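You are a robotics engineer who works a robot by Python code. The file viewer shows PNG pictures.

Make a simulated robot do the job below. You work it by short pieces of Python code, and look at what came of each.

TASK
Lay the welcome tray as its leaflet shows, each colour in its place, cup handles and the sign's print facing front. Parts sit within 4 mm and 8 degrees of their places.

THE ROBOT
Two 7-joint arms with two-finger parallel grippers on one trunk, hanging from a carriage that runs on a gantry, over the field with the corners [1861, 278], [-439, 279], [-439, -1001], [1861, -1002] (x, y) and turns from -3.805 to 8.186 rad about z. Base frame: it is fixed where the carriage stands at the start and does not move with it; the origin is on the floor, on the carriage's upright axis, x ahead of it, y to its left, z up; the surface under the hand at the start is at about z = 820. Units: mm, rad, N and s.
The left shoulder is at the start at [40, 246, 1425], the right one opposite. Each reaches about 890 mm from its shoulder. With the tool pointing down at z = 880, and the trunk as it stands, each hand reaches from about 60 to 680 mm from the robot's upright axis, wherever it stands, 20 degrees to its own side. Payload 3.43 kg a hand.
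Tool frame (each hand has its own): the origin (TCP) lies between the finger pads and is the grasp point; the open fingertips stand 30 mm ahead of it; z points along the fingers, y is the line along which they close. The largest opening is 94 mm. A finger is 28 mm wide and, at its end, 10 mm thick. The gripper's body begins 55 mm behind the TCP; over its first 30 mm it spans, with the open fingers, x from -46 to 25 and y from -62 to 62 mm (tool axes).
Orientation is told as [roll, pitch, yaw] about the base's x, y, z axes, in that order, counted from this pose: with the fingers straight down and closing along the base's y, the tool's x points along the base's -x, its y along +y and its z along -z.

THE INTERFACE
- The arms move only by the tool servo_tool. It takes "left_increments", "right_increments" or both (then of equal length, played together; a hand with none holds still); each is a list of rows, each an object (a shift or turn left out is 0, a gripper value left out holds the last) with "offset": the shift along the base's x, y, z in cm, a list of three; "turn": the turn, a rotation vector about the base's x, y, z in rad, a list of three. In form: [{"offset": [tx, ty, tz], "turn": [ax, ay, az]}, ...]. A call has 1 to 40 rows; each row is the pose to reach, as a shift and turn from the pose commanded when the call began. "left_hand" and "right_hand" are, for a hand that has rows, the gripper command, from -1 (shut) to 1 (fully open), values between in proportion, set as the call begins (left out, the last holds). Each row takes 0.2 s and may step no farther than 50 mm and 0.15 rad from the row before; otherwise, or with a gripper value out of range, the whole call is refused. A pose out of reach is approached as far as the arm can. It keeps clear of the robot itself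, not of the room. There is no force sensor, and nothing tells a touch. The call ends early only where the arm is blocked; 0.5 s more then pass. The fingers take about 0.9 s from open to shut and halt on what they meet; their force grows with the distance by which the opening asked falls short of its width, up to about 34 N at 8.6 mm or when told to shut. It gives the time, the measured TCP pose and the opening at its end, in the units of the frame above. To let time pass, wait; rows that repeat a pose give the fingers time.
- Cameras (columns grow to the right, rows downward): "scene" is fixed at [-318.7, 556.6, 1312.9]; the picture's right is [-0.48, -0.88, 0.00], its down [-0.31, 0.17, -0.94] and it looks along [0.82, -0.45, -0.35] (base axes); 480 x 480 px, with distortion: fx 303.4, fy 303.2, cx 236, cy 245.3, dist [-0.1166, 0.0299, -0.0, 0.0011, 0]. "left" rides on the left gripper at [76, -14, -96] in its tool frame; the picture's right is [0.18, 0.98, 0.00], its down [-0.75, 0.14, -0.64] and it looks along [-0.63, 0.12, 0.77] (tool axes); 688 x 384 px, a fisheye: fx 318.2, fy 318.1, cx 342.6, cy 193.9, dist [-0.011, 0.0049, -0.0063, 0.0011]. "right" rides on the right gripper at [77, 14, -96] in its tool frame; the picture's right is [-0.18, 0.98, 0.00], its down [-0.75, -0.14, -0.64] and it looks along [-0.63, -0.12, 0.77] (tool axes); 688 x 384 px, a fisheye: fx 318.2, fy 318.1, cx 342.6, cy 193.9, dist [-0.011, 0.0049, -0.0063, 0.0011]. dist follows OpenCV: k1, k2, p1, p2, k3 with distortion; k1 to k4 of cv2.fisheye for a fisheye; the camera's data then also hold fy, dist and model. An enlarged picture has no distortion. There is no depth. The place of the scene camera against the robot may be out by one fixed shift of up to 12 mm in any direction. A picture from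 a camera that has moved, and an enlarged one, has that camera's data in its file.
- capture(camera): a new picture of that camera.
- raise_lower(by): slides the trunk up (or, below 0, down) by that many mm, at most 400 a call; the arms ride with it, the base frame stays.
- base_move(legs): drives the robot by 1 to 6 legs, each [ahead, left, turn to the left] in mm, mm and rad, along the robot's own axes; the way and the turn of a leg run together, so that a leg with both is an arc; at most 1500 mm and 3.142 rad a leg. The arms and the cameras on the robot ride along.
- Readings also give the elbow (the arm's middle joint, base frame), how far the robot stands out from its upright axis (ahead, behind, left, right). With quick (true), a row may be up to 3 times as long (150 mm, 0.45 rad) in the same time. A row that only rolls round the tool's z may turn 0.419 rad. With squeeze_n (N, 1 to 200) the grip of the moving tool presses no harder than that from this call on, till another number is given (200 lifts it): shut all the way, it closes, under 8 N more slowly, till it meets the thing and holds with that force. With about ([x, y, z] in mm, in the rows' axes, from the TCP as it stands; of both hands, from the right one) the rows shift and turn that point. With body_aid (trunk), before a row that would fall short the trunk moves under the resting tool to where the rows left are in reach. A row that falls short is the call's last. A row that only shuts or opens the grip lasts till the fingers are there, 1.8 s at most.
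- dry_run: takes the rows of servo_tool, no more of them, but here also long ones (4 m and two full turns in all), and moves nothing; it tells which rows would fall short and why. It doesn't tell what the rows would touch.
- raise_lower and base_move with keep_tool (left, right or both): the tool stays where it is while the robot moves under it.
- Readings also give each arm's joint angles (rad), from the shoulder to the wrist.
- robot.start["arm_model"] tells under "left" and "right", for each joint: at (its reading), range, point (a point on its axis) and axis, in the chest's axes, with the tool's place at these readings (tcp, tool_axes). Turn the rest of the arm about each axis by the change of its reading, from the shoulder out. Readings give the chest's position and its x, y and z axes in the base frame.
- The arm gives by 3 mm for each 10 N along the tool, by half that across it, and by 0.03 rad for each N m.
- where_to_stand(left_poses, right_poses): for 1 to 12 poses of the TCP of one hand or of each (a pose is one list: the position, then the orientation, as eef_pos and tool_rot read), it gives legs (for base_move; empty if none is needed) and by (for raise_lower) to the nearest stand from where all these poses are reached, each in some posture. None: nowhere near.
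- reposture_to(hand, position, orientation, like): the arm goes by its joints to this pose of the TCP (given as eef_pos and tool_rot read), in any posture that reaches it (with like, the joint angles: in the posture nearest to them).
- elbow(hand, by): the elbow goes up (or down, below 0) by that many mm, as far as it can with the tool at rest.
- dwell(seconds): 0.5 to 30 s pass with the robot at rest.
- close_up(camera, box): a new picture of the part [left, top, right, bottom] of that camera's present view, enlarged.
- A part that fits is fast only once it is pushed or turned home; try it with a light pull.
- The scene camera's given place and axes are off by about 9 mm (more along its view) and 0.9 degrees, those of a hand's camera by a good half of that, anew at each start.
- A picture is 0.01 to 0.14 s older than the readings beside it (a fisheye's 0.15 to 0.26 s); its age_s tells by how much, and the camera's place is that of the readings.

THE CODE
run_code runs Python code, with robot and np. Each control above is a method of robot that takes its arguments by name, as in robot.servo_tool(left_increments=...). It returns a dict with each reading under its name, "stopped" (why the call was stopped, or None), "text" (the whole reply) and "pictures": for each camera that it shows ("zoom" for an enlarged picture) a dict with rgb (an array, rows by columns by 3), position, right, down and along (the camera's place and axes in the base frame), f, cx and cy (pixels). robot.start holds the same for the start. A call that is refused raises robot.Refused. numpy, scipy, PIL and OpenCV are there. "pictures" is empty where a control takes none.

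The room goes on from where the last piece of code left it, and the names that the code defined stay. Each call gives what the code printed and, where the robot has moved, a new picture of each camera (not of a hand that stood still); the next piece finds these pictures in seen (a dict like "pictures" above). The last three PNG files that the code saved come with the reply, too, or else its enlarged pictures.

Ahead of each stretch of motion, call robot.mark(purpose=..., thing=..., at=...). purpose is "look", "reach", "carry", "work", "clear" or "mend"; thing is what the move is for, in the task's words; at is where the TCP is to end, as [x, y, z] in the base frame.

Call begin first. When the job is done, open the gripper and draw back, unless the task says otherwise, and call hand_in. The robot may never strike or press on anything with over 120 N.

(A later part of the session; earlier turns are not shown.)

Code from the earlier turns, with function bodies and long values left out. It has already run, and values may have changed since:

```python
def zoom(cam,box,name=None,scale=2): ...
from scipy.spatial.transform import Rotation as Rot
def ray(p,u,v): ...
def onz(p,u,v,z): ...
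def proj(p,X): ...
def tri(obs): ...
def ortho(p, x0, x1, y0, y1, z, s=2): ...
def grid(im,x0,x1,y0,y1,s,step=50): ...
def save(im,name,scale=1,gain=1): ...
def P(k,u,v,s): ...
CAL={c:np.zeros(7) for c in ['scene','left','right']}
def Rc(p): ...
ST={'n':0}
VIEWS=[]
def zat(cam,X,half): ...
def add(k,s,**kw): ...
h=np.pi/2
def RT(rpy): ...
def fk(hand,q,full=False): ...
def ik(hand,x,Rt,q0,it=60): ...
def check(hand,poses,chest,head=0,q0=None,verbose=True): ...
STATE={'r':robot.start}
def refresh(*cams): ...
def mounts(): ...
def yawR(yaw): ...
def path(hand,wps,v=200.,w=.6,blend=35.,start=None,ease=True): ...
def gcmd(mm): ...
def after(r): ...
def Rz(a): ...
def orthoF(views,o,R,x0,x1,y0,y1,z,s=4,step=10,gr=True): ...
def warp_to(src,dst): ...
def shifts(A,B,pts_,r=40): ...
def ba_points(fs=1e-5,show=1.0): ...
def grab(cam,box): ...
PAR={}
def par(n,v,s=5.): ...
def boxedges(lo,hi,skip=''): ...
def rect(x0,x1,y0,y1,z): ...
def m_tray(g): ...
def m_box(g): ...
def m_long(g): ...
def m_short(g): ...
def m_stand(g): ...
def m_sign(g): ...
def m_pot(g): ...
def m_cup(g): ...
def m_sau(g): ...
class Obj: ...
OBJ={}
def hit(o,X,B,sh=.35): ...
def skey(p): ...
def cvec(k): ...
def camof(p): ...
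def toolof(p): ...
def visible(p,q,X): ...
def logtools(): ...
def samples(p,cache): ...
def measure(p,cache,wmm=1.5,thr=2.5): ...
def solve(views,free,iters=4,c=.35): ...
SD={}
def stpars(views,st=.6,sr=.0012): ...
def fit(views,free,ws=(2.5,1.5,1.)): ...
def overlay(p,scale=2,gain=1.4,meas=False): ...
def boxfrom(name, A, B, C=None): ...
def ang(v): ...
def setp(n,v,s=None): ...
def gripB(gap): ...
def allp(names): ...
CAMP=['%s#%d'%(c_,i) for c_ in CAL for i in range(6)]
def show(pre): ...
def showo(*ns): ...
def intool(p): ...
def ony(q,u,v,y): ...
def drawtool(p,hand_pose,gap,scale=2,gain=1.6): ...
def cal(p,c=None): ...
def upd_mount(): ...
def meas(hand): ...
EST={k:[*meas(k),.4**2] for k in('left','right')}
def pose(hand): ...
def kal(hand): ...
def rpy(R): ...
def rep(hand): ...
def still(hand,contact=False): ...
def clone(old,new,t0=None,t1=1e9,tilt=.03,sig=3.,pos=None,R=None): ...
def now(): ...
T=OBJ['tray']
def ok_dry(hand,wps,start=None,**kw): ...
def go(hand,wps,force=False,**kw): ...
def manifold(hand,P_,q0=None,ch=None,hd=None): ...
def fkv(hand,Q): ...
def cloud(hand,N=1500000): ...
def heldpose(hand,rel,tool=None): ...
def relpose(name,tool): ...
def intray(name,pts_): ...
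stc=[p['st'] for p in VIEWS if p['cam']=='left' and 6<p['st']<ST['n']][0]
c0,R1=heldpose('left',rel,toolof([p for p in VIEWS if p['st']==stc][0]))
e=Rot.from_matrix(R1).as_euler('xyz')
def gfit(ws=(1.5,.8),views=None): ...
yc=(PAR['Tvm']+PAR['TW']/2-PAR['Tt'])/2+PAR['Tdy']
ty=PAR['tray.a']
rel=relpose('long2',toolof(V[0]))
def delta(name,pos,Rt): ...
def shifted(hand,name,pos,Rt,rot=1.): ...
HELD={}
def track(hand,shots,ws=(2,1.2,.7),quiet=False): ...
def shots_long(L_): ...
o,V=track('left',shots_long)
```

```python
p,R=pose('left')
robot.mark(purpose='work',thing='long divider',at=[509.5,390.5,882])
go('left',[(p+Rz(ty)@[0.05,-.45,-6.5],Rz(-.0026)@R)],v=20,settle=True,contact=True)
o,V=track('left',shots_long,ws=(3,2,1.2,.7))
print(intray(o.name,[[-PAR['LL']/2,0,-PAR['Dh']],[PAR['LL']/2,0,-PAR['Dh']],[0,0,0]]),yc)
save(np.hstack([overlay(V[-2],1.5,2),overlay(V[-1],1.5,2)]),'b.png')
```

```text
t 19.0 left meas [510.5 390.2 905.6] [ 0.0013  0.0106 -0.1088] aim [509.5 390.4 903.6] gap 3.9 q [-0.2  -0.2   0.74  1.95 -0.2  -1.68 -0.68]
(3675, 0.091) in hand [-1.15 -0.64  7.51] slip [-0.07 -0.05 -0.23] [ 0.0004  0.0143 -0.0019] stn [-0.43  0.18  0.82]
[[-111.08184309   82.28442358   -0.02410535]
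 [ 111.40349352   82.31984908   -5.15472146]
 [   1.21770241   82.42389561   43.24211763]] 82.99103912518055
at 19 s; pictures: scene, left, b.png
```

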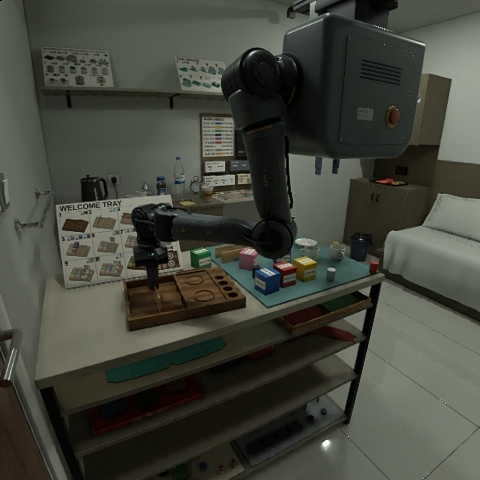

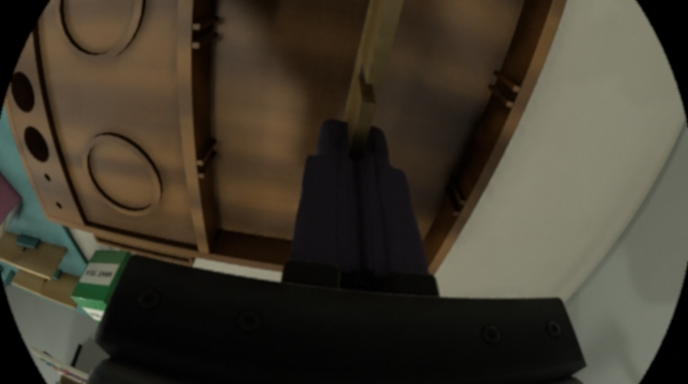

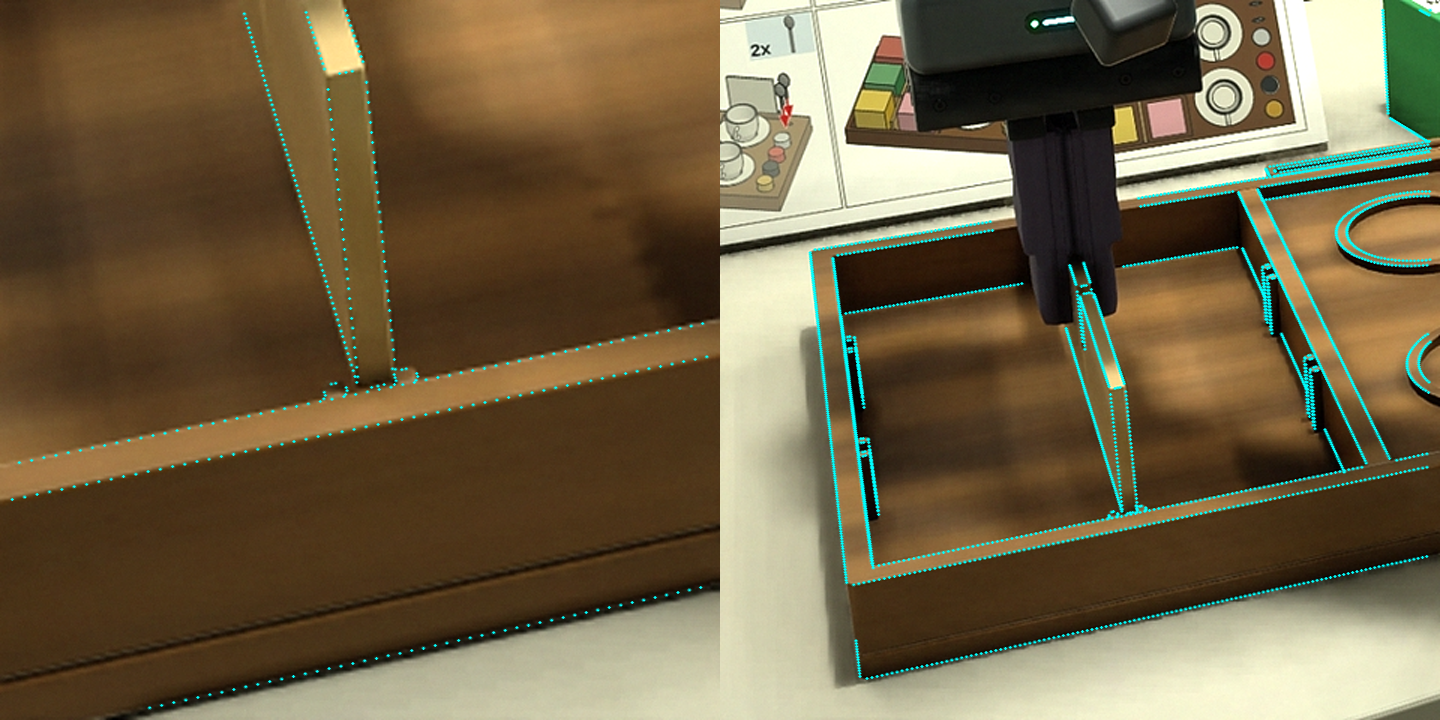

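```python
p,R=pose('left')
go('left',[(p+Rz(ty)@[0,.9,0],Rz(-.007)@R)],settle=True,contact=True,hold=1)
o,V=track('left',shots_long,ws=(3,2,1.2,.7))
print(intray(o.name,[[-PAR['LL']/2,0,-PAR['Dh']],[PAR['LL']/2,0,-PAR['Dh']],[0,0,0]]),yc)
save(overlay(V[-2],1.5,2),'b.png')
```

```text
t 20.2 left meas [510.4 390.8 903.2] [ 0.0016 -0.0007 -0.1098] aim [509.6 391.3 903.6] gap 3.9 q [-0.19 -0.21  0.75  1.95 -0.2  -1.66 -0.69]
(3634, 0.093) in hand [-1.14 -0.63  7.52] slip [0.   0.01 0.01] [ 0.0008  0.0034 -0.0004] stn [-0.51  0.5   0.63]
[[-110.53777476   83.47510432   -3.33872546]
 [ 111.98503867   83.09136106   -6.42088812]
 [   1.3587832    83.41750214   40.95947338]] 82.99103912518055
at 20 s; pictures: scene, b.png
```

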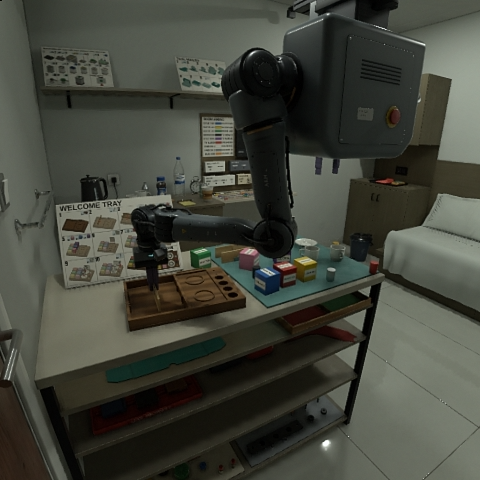

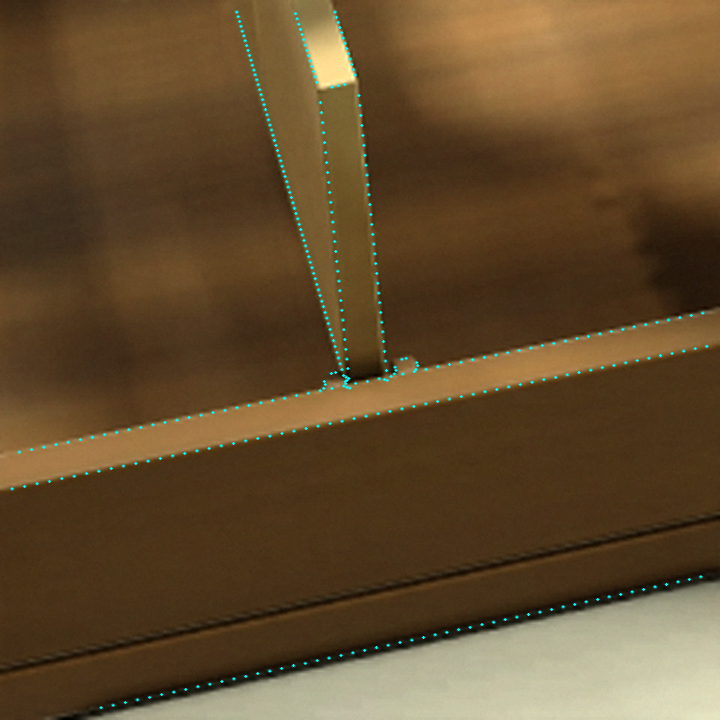

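```python
p,R=pose('left')
dR=Rz(ty)@Rot.from_rotvec([0,-.0135,.003]).as_matrix()@Rz(-ty)
p1=p+Rz(ty)@[-1.2,-.4,-6]; p2=p+Rz(ty)@[-1.2,-.4,-22.3]
go('left',[(p1,dR@R),(p2,None)],v=30,settle=True,contact=True,blend=3)
o,V=track('left',shots_long,ws=(3,2,1.2,.7))
print(intray(o.name,[[-PAR['LL']/2,0,-PAR['Dh']],[PAR['LL']/2,0,-PAR['Dh']],[0,0,0]]),yc,PAR['Tzf'])
save(overlay(V[-1],1.5,2),'b.png')
```

```text
t 22.3 left meas [508.1 391.6 882.4] [ 0.0001 -0.0156 -0.1096] aim [508.3 391.  881.3] gap 3.9 q [-0.19 -0.22  0.76  1.89 -0.2  -1.6  -0.7 ]
(3140, 0.093) in hand [-1.11 -0.56  7.7 ] slip [0.03 0.07 0.18] [ 0.0007  0.0004 -0.0008] stn [-0.69  0.46  0.77]
[[-111.46888928   83.42402753  -25.76679762]
 [ 111.07558975   83.36189633  -25.78850211]
 [  -0.19211654   83.61567369   20.06568586]] 82.99103912518055 -25.731916335990626
at 22 s; pictures: scene, left, b.png
```

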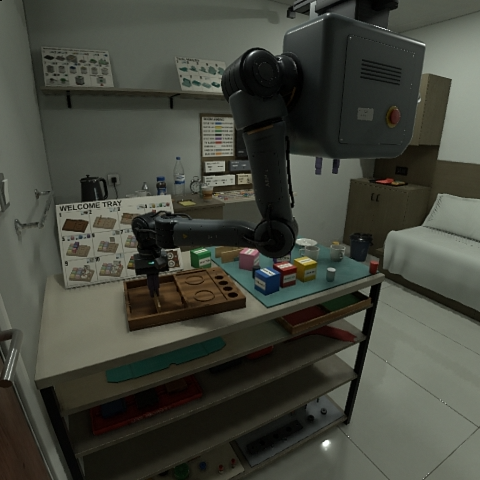

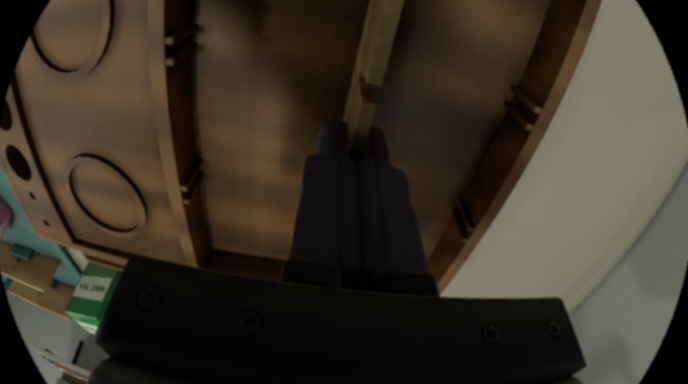

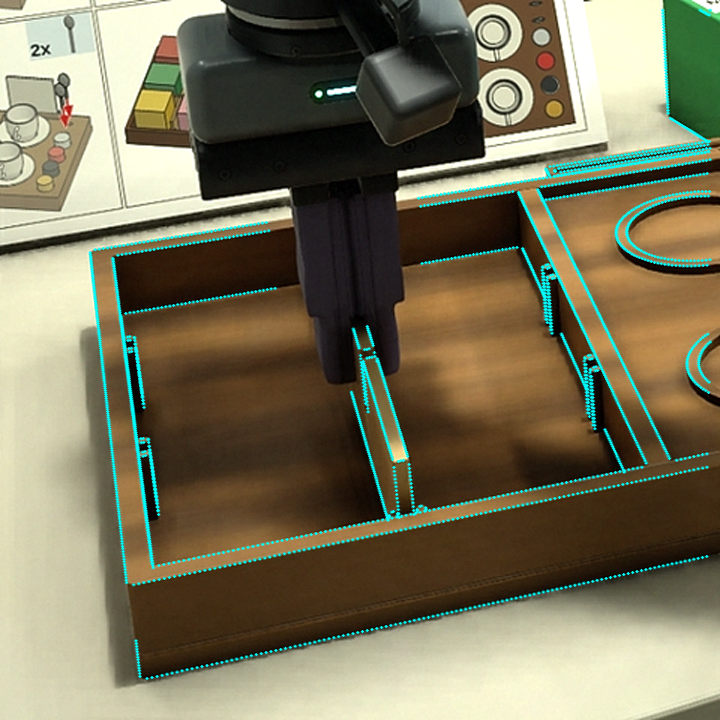

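```python
def release(hand,gap,thing,at=None):
    robot.mark(purpose='clear',thing=thing,at=list(map(float,pose(hand)[0] if at is None else at)))
    go(hand,[],grip=gap,contact=True)
    name=HELD.pop(hand)[0]; base=name.split('~')[0]
    o=clone(name,base+'!',t0=ST['n'],sig=1.5,tilt=.02); EST[hand][2]=1.; return o
def grasp(hand,tg,R,extra={},tol=.6):
    p,R1=pose(hand); pm,Rm=meas(hand); e=np.array(tg)-(pm+p)/2; er=R@Rm.T
    print('before closing, off by',np.round(-e,1),np.round(Rot.from_matrix(er).as_rotvec(),4))
    if np.linalg.norm(e[:2])>tol: go(hand,[(p+e,Rot.from_rotvec(Rot.from_matrix(er).as_rotvec()*.7).as_matrix()@R1)],grip='shut',hold=1,extra=extra,force=True,ease=False)
    else: go(hand,[],grip='shut',extra=extra)
p,R=pose('left'); S=OBJ['sh1']; tg=S.W([-22,0,5]); Rg=yawR(PAR['sh1.a'])
wps=[(p+[0,0,65],None),([600,200,965],yawR(.7)),(tg+[0,0,80],Rg),(tg,None)]
print(ok_dry('left',wps,blend=25))
release('left',24,'long divider',p+[0,0,65])
robot.mark(purpose='reach',thing='short divider',at=list(map(float,tg)))
go('left',wps,blend=25,settle=True)
zat('left',[S.W([-78,0,0]),S.W([0,0,-40])],25); zat('left',[[600,0,890],[560,160,855]],30); zat('scene',[T.W([0,80,0])],130)
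V=now(); print(fit(V,stpars(V)+OBJ['long2!'].pp,ws=(2,1,.7)))
o_,R_=toolof(V[0]); print(o_,tg,rpy(R_)); print(intray('long2!',[[-111,0,-PAR['Dh']],[111,0,-PAR['Dh']],[0,0,0]]))
save(overlay(V[0],1.2),'a.png')
```

```text
(True, 'every row is in reach')
t 23.0 left meas [509.4 391.6 882. ] [ 0.0001 -0.0152 -0.1112] aim [508.3 391.  881.3] gap 23.8 q [-0.19 -0.22  0.77  1.89 -0.2  -1.6  -0.7 ]
t 28.0 left meas [682.9 -18.3 878. ] [-0.0025 -0.0019  1.5691] aim [683.4 -18.8 877.7] gap 23.8 q [ 0.17 -0.1  -0.56  1.38  0.41 -1.57  1.73]
(2199, 0.084)
[684.10504885 -18.64470972 878.43179277] [681.6001199  -18.82012111 877.56324664] [-0.00344255 -0.00219042  1.56873612]
[[-110.9184304    83.6682153   -26.15490179]
 [ 111.08102877   83.55348023  -25.67849622]
 [  -0.01710285   83.56742985   19.92705176]]
at 28 s; pictures: scene, left, a.png
```

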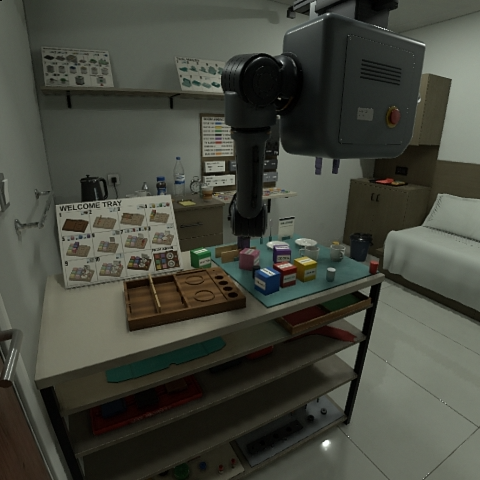

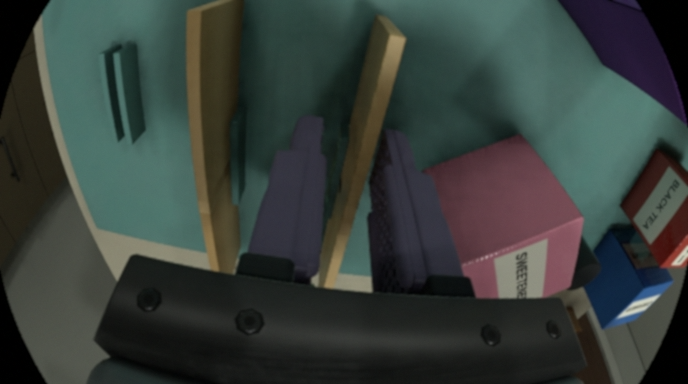

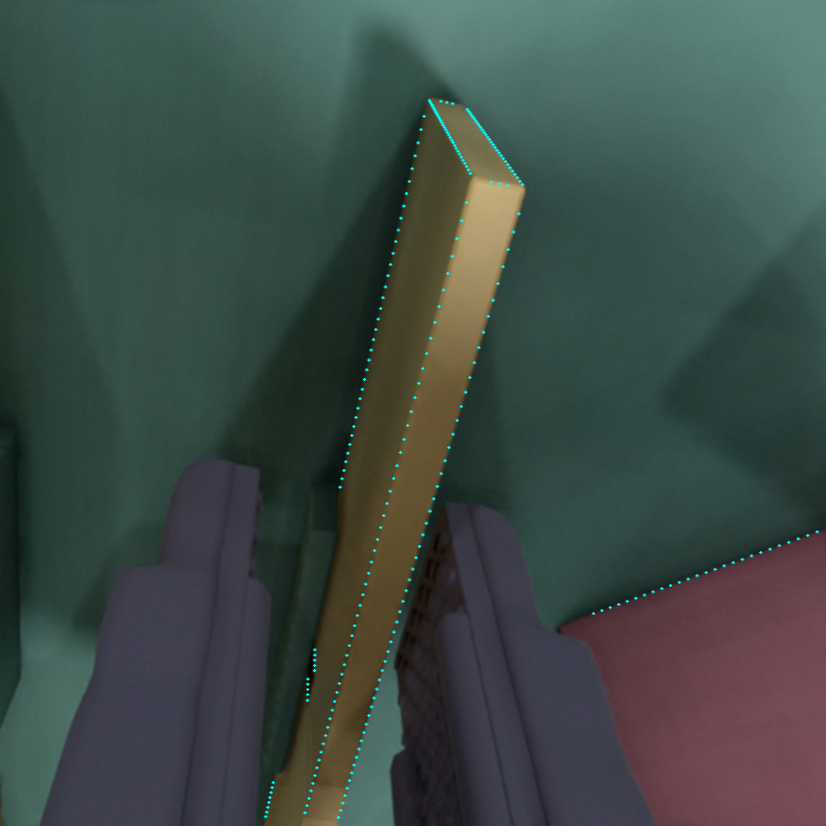

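```python
def grasp(hand,tg,R,tool=None,extra={},tol=.5):
    p,R1=pose(hand); pm,Rm=meas(hand) if tool is None else tool; e=np.array(tg)-pm; er=R@Rm.T
    print('before closing, off by',np.round(-e,1),np.round(Rot.from_matrix(er).as_rotvec(),4))
    if np.linalg.norm(e[:2])>tol: go(hand,[(p+e,Rot.from_rotvec(Rot.from_matrix(er).as_rotvec()*.7).as_matrix()@R1)],grip='shut',hold=3,extra=extra,force=True,ease=False)
    else: go(hand,[],grip='shut',extra=extra)
def hold(hand,name,tool):
    HELD[hand]=(name,relpose(name,tool)); OBJ[name].t1=ST['n']-1
tg2=tg+[-.6,0,0]
grasp('left',tg2,Rg,toolof(V[0])); hold('left','sh1',(tg2,Rg))
def toolfor(hand,pos,R):
    rel=HELD[hand][1]; Rt=R@rel[1].T; return np.array(pos)-Rt@rel[0],Rt
xb=PAR['Tsx']; ht=PAR['Tzf']+PAR['Dh']
p,R=pose('left'); tp,tR=toolfor('left',T.W([xb,yc+.3,ht+PAR['Dh']+5]),Rz(ty+h)); print(tp)
wps=[(p+[0,0,85],None),(tp+[20,-60,40],tR),(tp,None)]
print(ok_dry('left',wps,blend=30))
```

```text
before closing, off by [3.1 0.2 0.9] [-0.0022  0.0034  0.0028]
t 28.8 left meas [679.  -19.  876.2] [-0.0038 -0.0014  1.5701] aim [679.9 -19.  876.6] gap 8.2 q [ 0.16 -0.1  -0.57  1.38  0.41 -1.57  1.73]
[545.20202517 364.26817341 930.58239921]
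(True, 'every row is in reach')
at 29 s; pictures: scene, left
```

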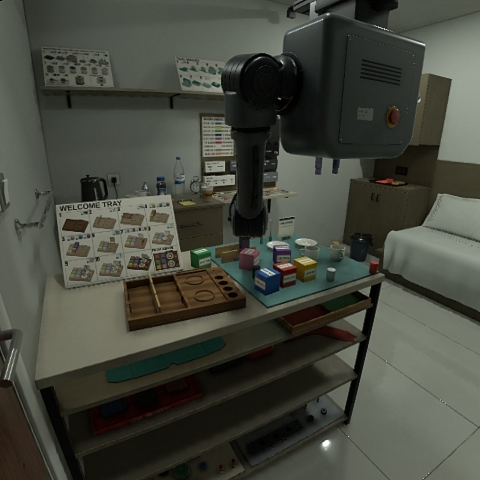

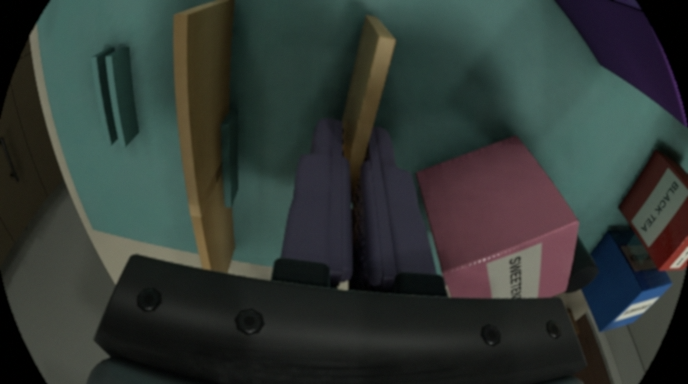

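```python
still('left',True)
a=zat('right',[[681,-19,852]],32); b=zat('left',[[681,-33,852]],18); c_=zat('scene',[[681,-19,852]],35)
save(a['rgb'],'a.png',1.2,1.5); save(b['rgb'],'b.png',1.2,2); 
```

```text
t 29.3 left meas [679.  -19.  876.2] [-0.0036 -0.0014  1.5702] aim [679.9 -19.  876.6] gap 8.2 q [ 0.16 -0.1  -0.57  1.38  0.41 -1.57  1.73]
at 29 s; pictures: scene, a.png, b.png
```

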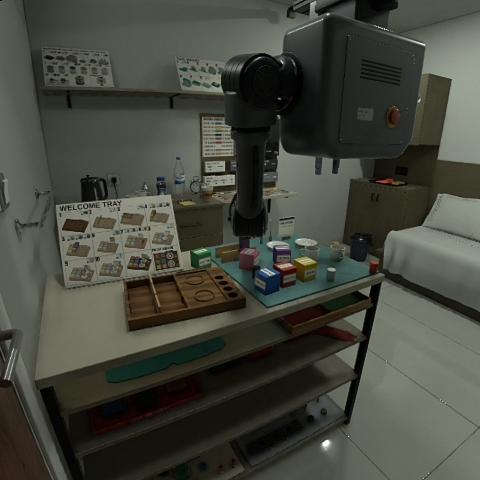

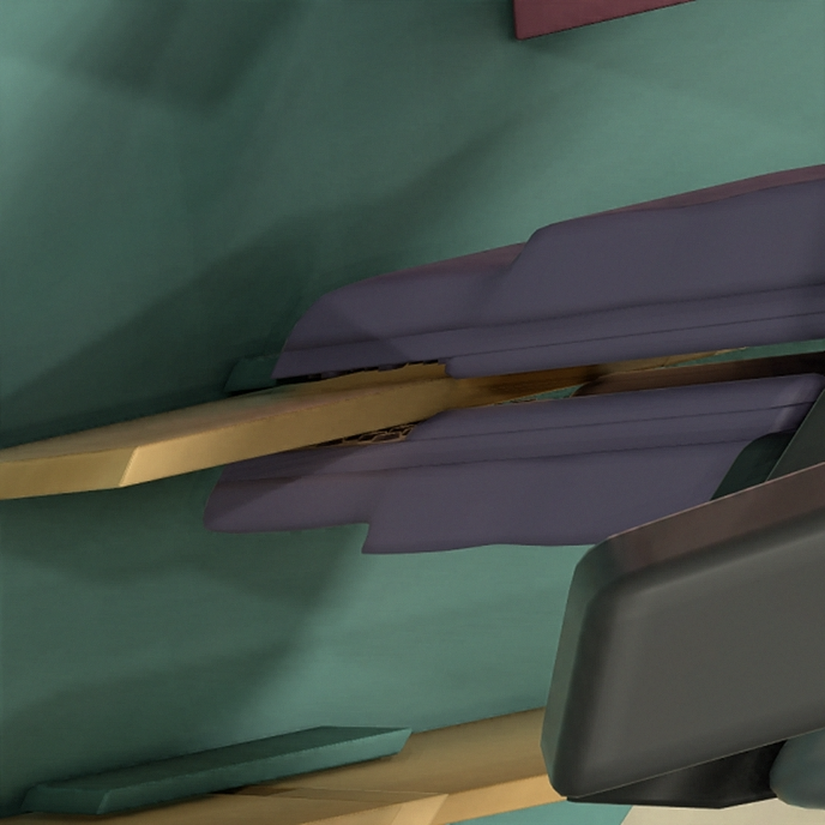

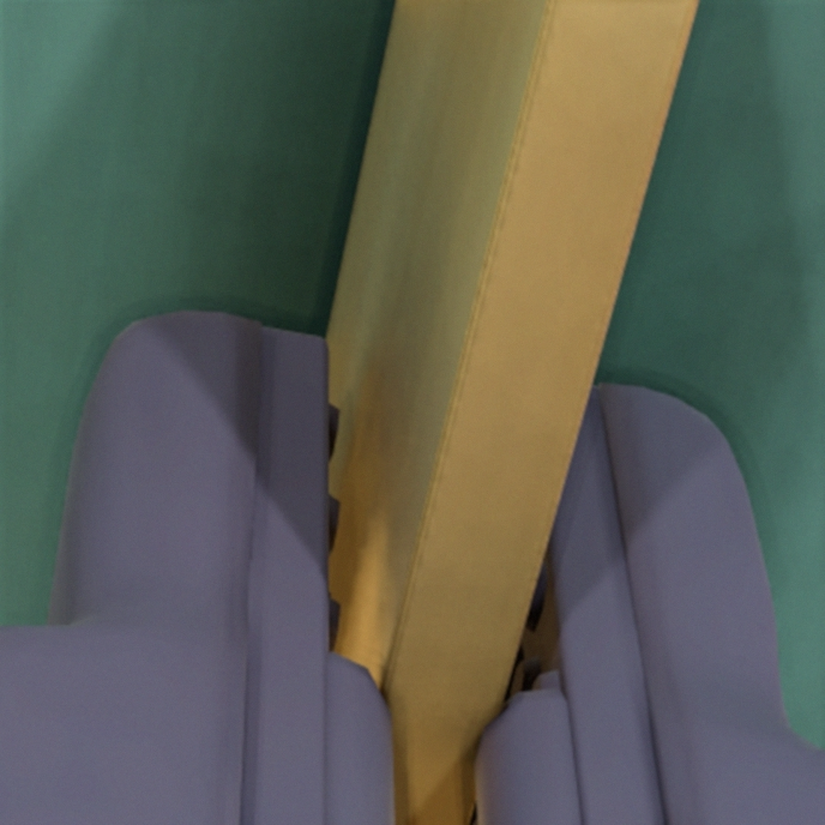

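```python
tg2=S.W([-22,0,8.7])+[-.6,0,0]
robot.mark(purpose='mend',thing='short divider',at=list(map(float,tg2)))
go('left',[],grip=14,contact=True)
p,R=pose('left')
go('left',[(p+[.8,0,4.7],None)],force=True)
go('left',[],grip='shut',contact=True)
hold('left','sh1',(tg2,Rg))
p,R=pose('left'); tp,tR=toolfor('left',T.W([xb,yc+.3,ht+PAR['Dh']+5]),Rz(ty+h)); print(tp)
wps=[(p+[0,0,85],None),(tp+[20,-60,40],tR),(tp,None)]
if STATE['r']['left_finger_gap']<5.5:
    robot.mark(purpose='carry',thing='short divider',at=list(map(float,tp)))
    go('left',wps,blend=30,settle=True)
    def shots_short(S):
        zat('left',[S.W([-78,0,0]),S.W([-30,0,-45])],22); grab('left',[200,0,520,140]); zat('left',[T.W([100,0,0]),T.W([100,160,0])],25); zat('left',[T.W([-110,0,0]),T.W([-110,160,0]),T.W([-40,160,0])],25)
        zat('scene',[S.W([-60,0,-30])],55); zat('scene',[S.W([50,0,-30])],55); zat('scene',[T.W([0,80,0])],130)
    o,V=track('left',shots_short,ws=(3,2,1.2,.7))
    def ends(o,L): print(np.round(intray(o.name,[[-L/2,0,-PAR['Dh']],[L/2,0,-PAR['Dh']],[0,0,-PAR['Dh']],[0,0,0]]),2))
    ends(o,PAR['SL']); print(xb,yc)
    save(overlay(V[1],1.3),'a.png'); save(overlay(V[-1],2,1.8),'b.png')
```

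```text
t 30.1 left meas [679.3 -18.5 876.2] [ 0.0031 -0.003   1.5691] aim [679.9 -19.  876.6] gap 14.1 q [ 0.16 -0.1  -0.57  1.38  0.42 -1.58  1.73]
t 30.8 left meas [680.7 -19.1 881.5] [ 0.0019 -0.0043  1.569 ] aim [680.7 -19.  881.4] gap 14.1 q [ 0.17 -0.1  -0.58  1.39  0.42 -1.59  1.73]
t 31.8 left meas [680.6 -19.1 881.4] [ 0.002  -0.0044  1.569 ] aim [680.7 -19.  881.4] gap 3.8 q [ 0.17 -0.1  -0.58  1.39  0.42 -1.59  1.73]
[545.20202517 364.26817341 934.28239921]
t 35.8 left meas [544.3 365.4 933.9] [ 0.0033 -0.0042  1.4689] aim [544.3 365.4 933.8] gap 3.8 q [-0.26 -0.    0.38  1.99  0.44 -1.77  0.66]
(5539, 0.093) in hand [-22.77  -0.71   8.55] slip [-0.78 -0.11 -0.17] [ 0.0034  0.0053 -0.0001] stn [-0.47 -0.51  0.94]
[[ 36.5    6.84  24.9 ]
 [ 35.81 163.25  24.39]
 [ 36.15  85.04  24.65]
 [ 36.17  85.19  70.49]]
37.52858946379079 82.99103912518055
at 36 s; pictures: scene, left, a.png, b.png
```

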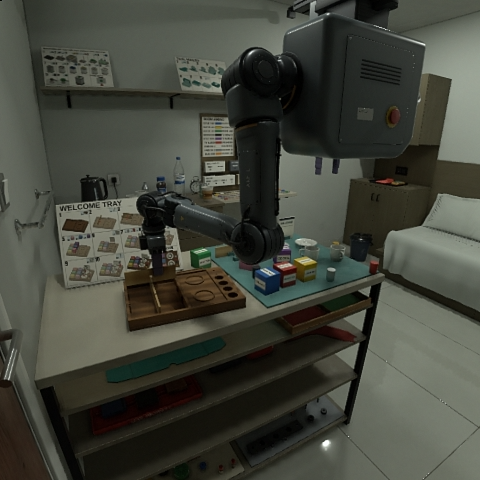

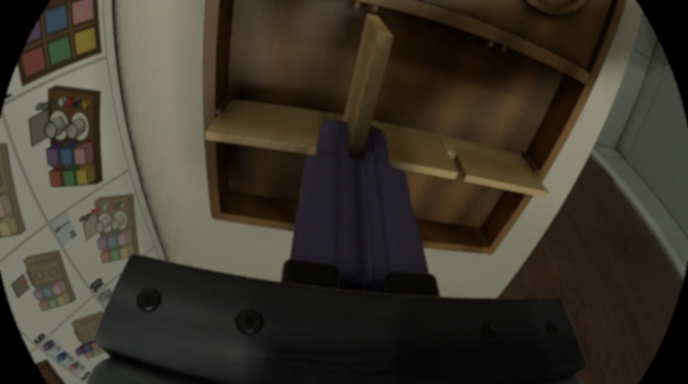

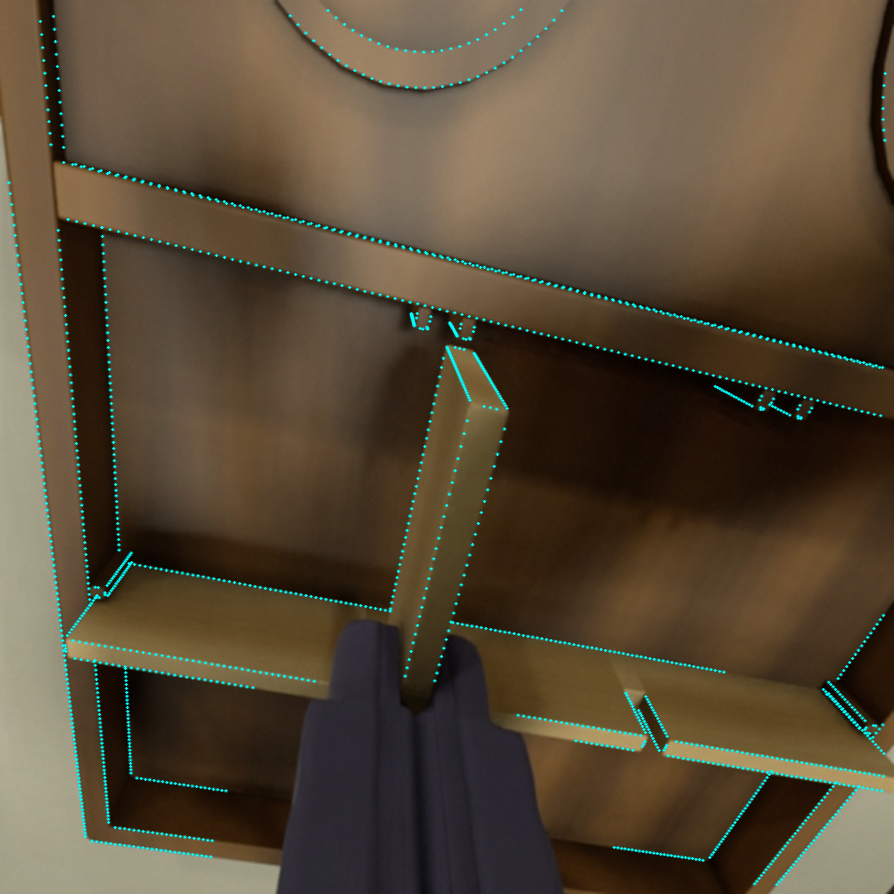

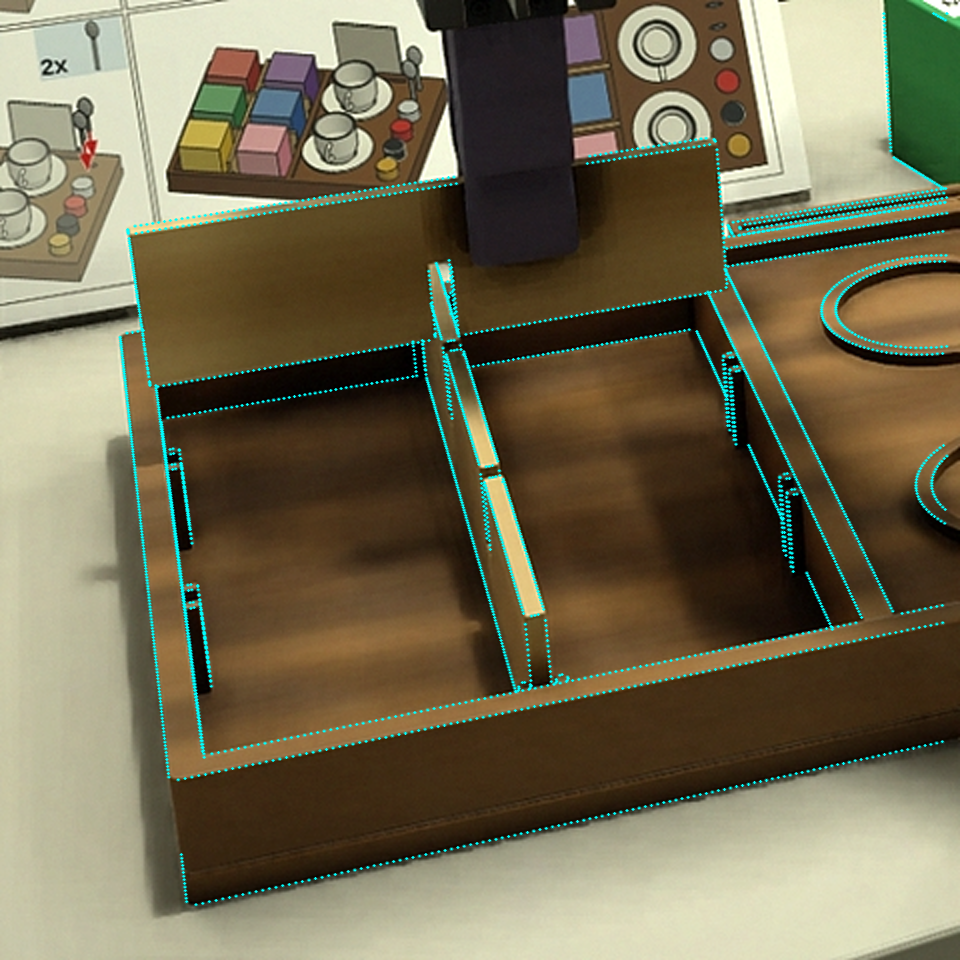

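```python
p1,R1=shifted('left',o.name,T.W([xb,yc+.25,ht+PAR['Dh']+2.5]),Rz(ty+h))
robot.mark(purpose='work',thing='short divider',at=list(map(float,p1-[0,0,48])))
go('left',[(p1,R1),(p1-[0,0,20.5],None)],v=22,blend=1,settle=True,contact=True)
o,V=track('left',shots_short,ws=(3,2,1.2,.7)); ends(o,PAR['SL'])
save(overlay(V[-1],2,1.8),'b.png')
```

```text
t 38.2 left meas [546.3 362.  912.4] [ 0.0035 -0.001   1.4625] aim [545.3 363.3 911.2] gap 3.8 q [-0.24 -0.04  0.39  1.93  0.44 -1.7   0.64]
(4891, 0.134) in hand [-21.27  -0.52   5.9 ] slip [ 1.5   0.19 -2.65] [ 0.0031 -0.0706 -0.0063] stn [-0.06  0.34  1.74]
[[ 39.47   5.31   0.37]
 [ 39.06 161.4   10.41]
 [ 39.26  83.35   5.39]
 [ 39.07  80.41  51.14]]
at 38 s; pictures: scene, left, b.png
```

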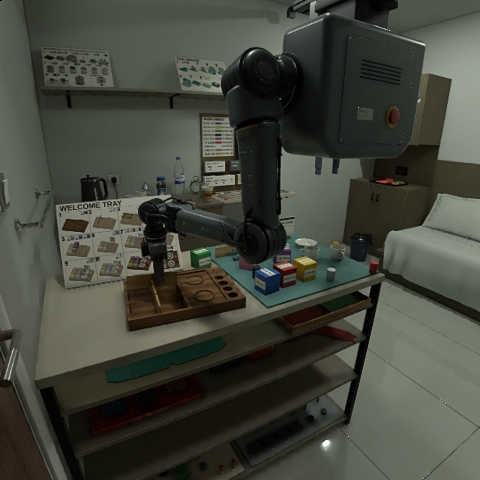

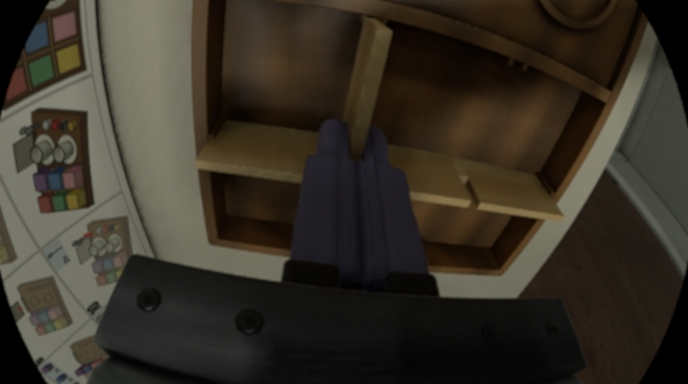

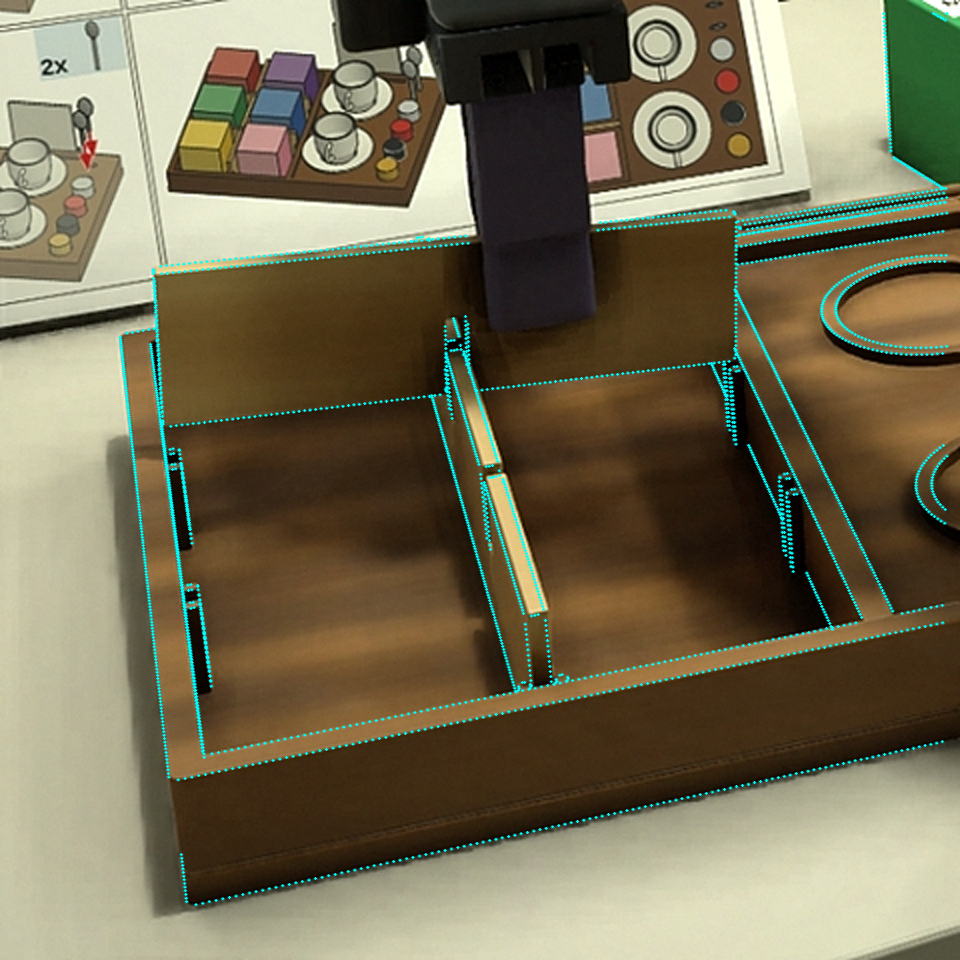

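```python
lg=clone('long2!','long3',sig=1.5)
print(fit(V,stpars(V)+o.pp+lg.pp,ws=(2,1.2,.7))); ends(o,PAR['SL']); print(np.round(intray('long3',[[-111,0,-PAR['Dh']],[111,0,-PAR['Dh']],[37.5,0,0],[37.5,0,-23]]),2))
tl=toolof(V[0]); HELD['left']=(o.name,relpose(o.name,tl)); print(tl[0],rpy(tl[1]))
# from now on: keep the commanded pose, and trust readings only a little
def kal(hand,k=.12):
    p,R,v=EST[hand]; pm,Rm=meas(hand)
    if np.linalg.norm(pm-p)>6: k=1
    EST[hand]=[p+k*(pm-p),Rot.from_rotvec(k*Rot.from_matrix(Rm@R.T).as_rotvec()).as_matrix()@R,v]
EST['left'][0]=np.array([546.2,362.2,911.6]); EST['left'][1]=RT([.002,-.001,1.4635])
def where(hand,V):
    tl=toolof([p for p in V if p['cam']==hand][0]); p,R=pose(hand)
    print('seen-aim',np.round(Rz(-ty)@(tl[0]-p),2),np.round(Rz(-ty)@Rot.from_matrix(tl[1]@R.T).as_rotvec(),4))
where('left',V)
tp,tR=toolfor('left',T.W([xb,yc+.15,PAR['Dh']+4]),Rz(ty+h)); print(tp,rpy(tR))
```

```text
(4984, 0.094)
[[ 39.55   5.19   0.26]
 [ 39.17 161.28  10.37]
 [ 39.36  83.23   5.31]
 [ 39.19  80.27  51.06]]
[[-110.3    83.5   -25.9 ]
 [ 111.7    83.64  -25.82]
 [  38.19   82.76   19.99]
 [  38.19   83.18   -3.  ]]
[546.60498143 361.78776528 911.52499688] [ 0.0032608 -0.0008806  1.4618371]
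seen-aim [ 0.45 -0.37 -0.08] [-0.0001  0.0013 -0.0017]
[545.2740135  365.23969962 911.67379229] [0.00669778 0.06381661 1.4596942 ]
at 38 s; pictures: none, as the robot has not moved
```

```python
robot.mark(purpose='mend',thing='short divider',at=[545.5,365.2,911])
tp,tR=toolfor('left',T.W([37.75,yc+.1,PAR['Dh']+3.2]),Rz(ty+h))
go('left',[(tp,tR)],v=8,w=.1,settle=True,contact=True)
o,V=track('left',shots_short,ws=(3,2,1.2,.7)); ends(o,PAR['SL']); where('left',V)
```

```text
t 40.0 left meas [544.  365.2 910.9] [0.0061 0.0594 1.4522] aim [545.5 365.2 910.9] gap 3.8 q [-0.2  -0.07  0.46  1.91  0.42 -1.75  0.56]
(4840, 0.116) in hand [-21.28  -0.57   5.7 ] slip [ 0.02 -0.02 -0.15] [ 0.0007  0.0002 -0.0004] stn [0.2  0.19 0.76]
[[ 36.36   5.41   2.95]
 [ 37.22 161.82   3.78]
 [ 36.79  83.61   3.36]
 [ 36.7   83.37  49.21]]
seen-aim [-1.2   0.25 -0.1 ] [ 0.0055 -0.0012 -0.0059]
at 40 s; pictures: scene, left, 291_zoom.png, 292_zoom.png, 293_zoom.png
```

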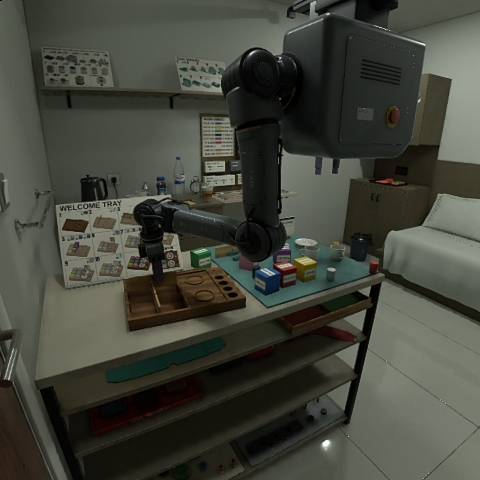

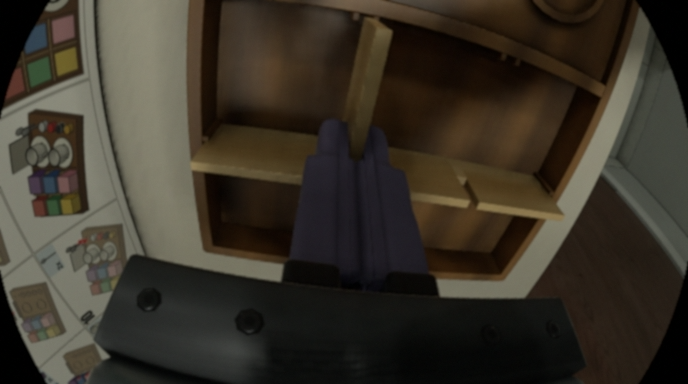

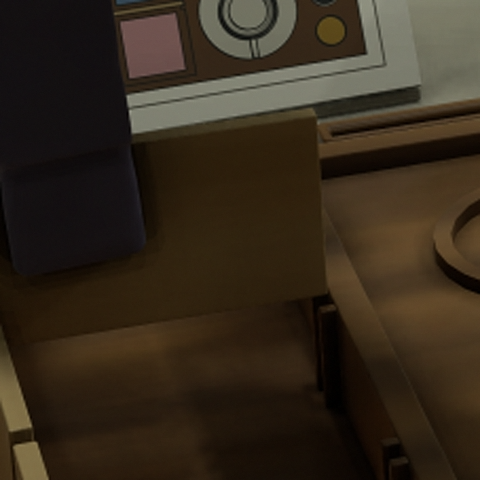

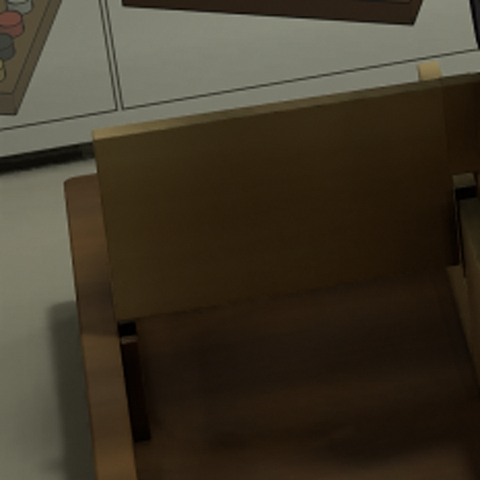

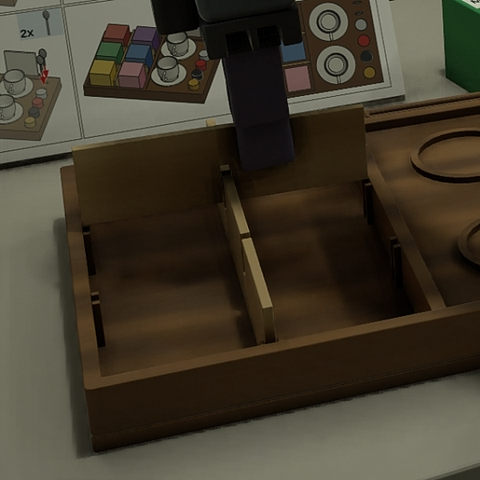

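```python
CMDLOG=[]; _servo=robot.servo_tool
def _go(hand,wps,grip=None,dry=False,hold=0,extra={},contact=False,settle=False,pre=0,**kw):
    rows=path(hand,wps,**kw) if wps else [{'offset':[0,0,0]}]
    rows=[{'offset':[0,0,0]}]*pre+rows+[rows[-1]]*hold
    if dry:
        print(len(rows),robot.dry_run(**{hand+'_increments':rows})['text']); return
    a={hand+'_increments':rows}; a.update(extra)
    if grip is not None: a[hand+'_hand']=-1. if grip=='shut' else gcmd(grip)
    r=robot.servo_tool(**a); after(r); CMDLOG.append((ST['n'],hand,rows,contact))
    p,R,v=EST[hand]; d=np.array(rows[-1]['offset'])*10; tr=np.array(rows[-1].get('turn',[0,0,0]))
    EST[hand]=[p+d,Rot.from_rotvec(tr).as_matrix()@R,v]
    if r['stopped']: EST[hand]=[*meas(hand),v]
    elif not contact and wps: kal(hand)
    if 'short' in r['text'] or r['stopped']: print(r['text'])
    if settle: still(hand,True)
    else: rep(hand)
    if r['stopped']: raise RuntimeError(r['stopped'])
    return r
def nudge(hand,d,rv=(0,0,0),about=None,**kw):
    """shift and turn in the tray's axes"""
    p,R=pose(hand); dR=Rot.from_rotvec(Rz(ty)@np.array(rv,float)).as_matrix(); c0=p if about is None else np.array(about)
    kw.setdefault('v',15); kw.setdefault('w',.1); kw.setdefault('contact',True); kw.setdefault('settle',True)
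    return go(hand,[(c0+dR@(p-c0)+Rz(ty)@np.array(d,float),dR@R)],**kw)
robot.mark(purpose='work',thing='short divider',at=[545.5,365.2,886])
nudge('left',[.35,-.1,-5.2],[0,0,.002],v=10)
o,V=track('left',shots_short,ws=(3,2,1.2,.7)); ends(o,PAR['SL']); where('left',V)
save(overlay(V[0],1,1.8),'b.png')
```

```text
t 41.6 left meas [544.3 364.8 905. ] [0.0045 0.0598 1.4539] aim [545.8 365.  905.7] gap 3.8 q [-0.2  -0.08  0.47  1.89  0.42 -1.73  0.56]
(4707, 0.123) in hand [-21.29  -0.58   5.69] slip [-0.02 -0.01 -0.02] [ 0.0002 -0.0003  0.0001] stn [-1.35  0.07  0.3 ]
[[ 37.26   4.99  -2.79]
 [ 38.07 161.4   -1.99]
 [ 37.66  83.2   -2.39]
 [ 37.58  82.96  43.45]]
seen-aim [-0.68 -0.07 -0.66] [ 0.005  -0.0011 -0.0075]
at 42 s; pictures: scene, left, b.png
```

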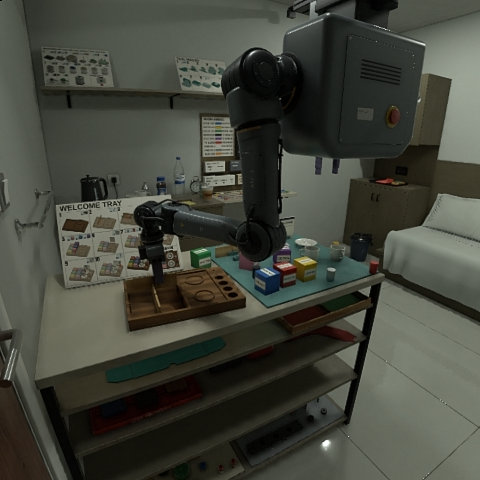

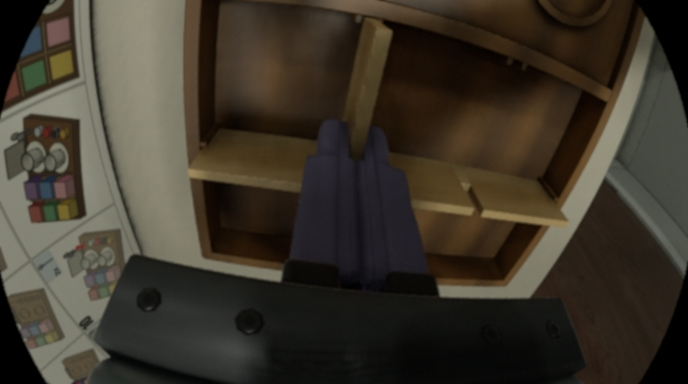

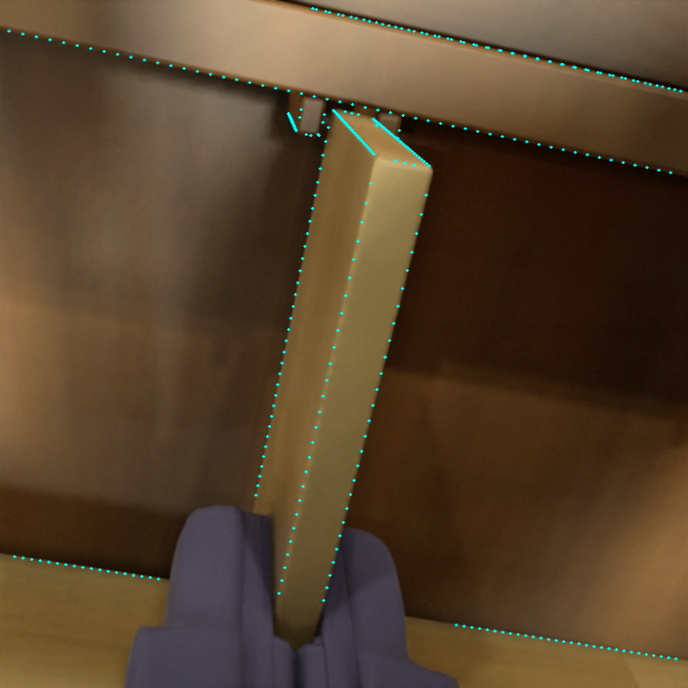

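```python
nudge('left',[0,0,-24],[-.003,0,.002],v=30)
o,V=track('left',shots_short,ws=(3,2,1.2,.7)); ends(o,PAR['SL']); where('left',V)
save(overlay(V[-1],2,1.8),'b.png')
```

```text
t 43.5 left meas [546.7 364.  882.2] [0.0053 0.0632 1.4627] aim [545.8 365.  881.7] gap 3.8 q [-0.18 -0.1   0.49  1.82  0.42 -1.67  0.54]
(5049, 0.137) in hand [-21.36  -0.5    5.77] slip [-0.07  0.08  0.08] [-0.0045 -0.0014 -0.0017] stn [ 0.67 -0.24  0.64]
[[ 37.98   4.45 -25.88]
 [ 37.11 160.86 -25.51]
 [ 37.55  82.66 -25.7 ]
 [ 37.65  82.55  20.15]]
seen-aim [-0.33 -0.52  0.2 ] [ 0.0038 -0.0014 -0.0001]
at 44 s; pictures: scene, left, b.png
```

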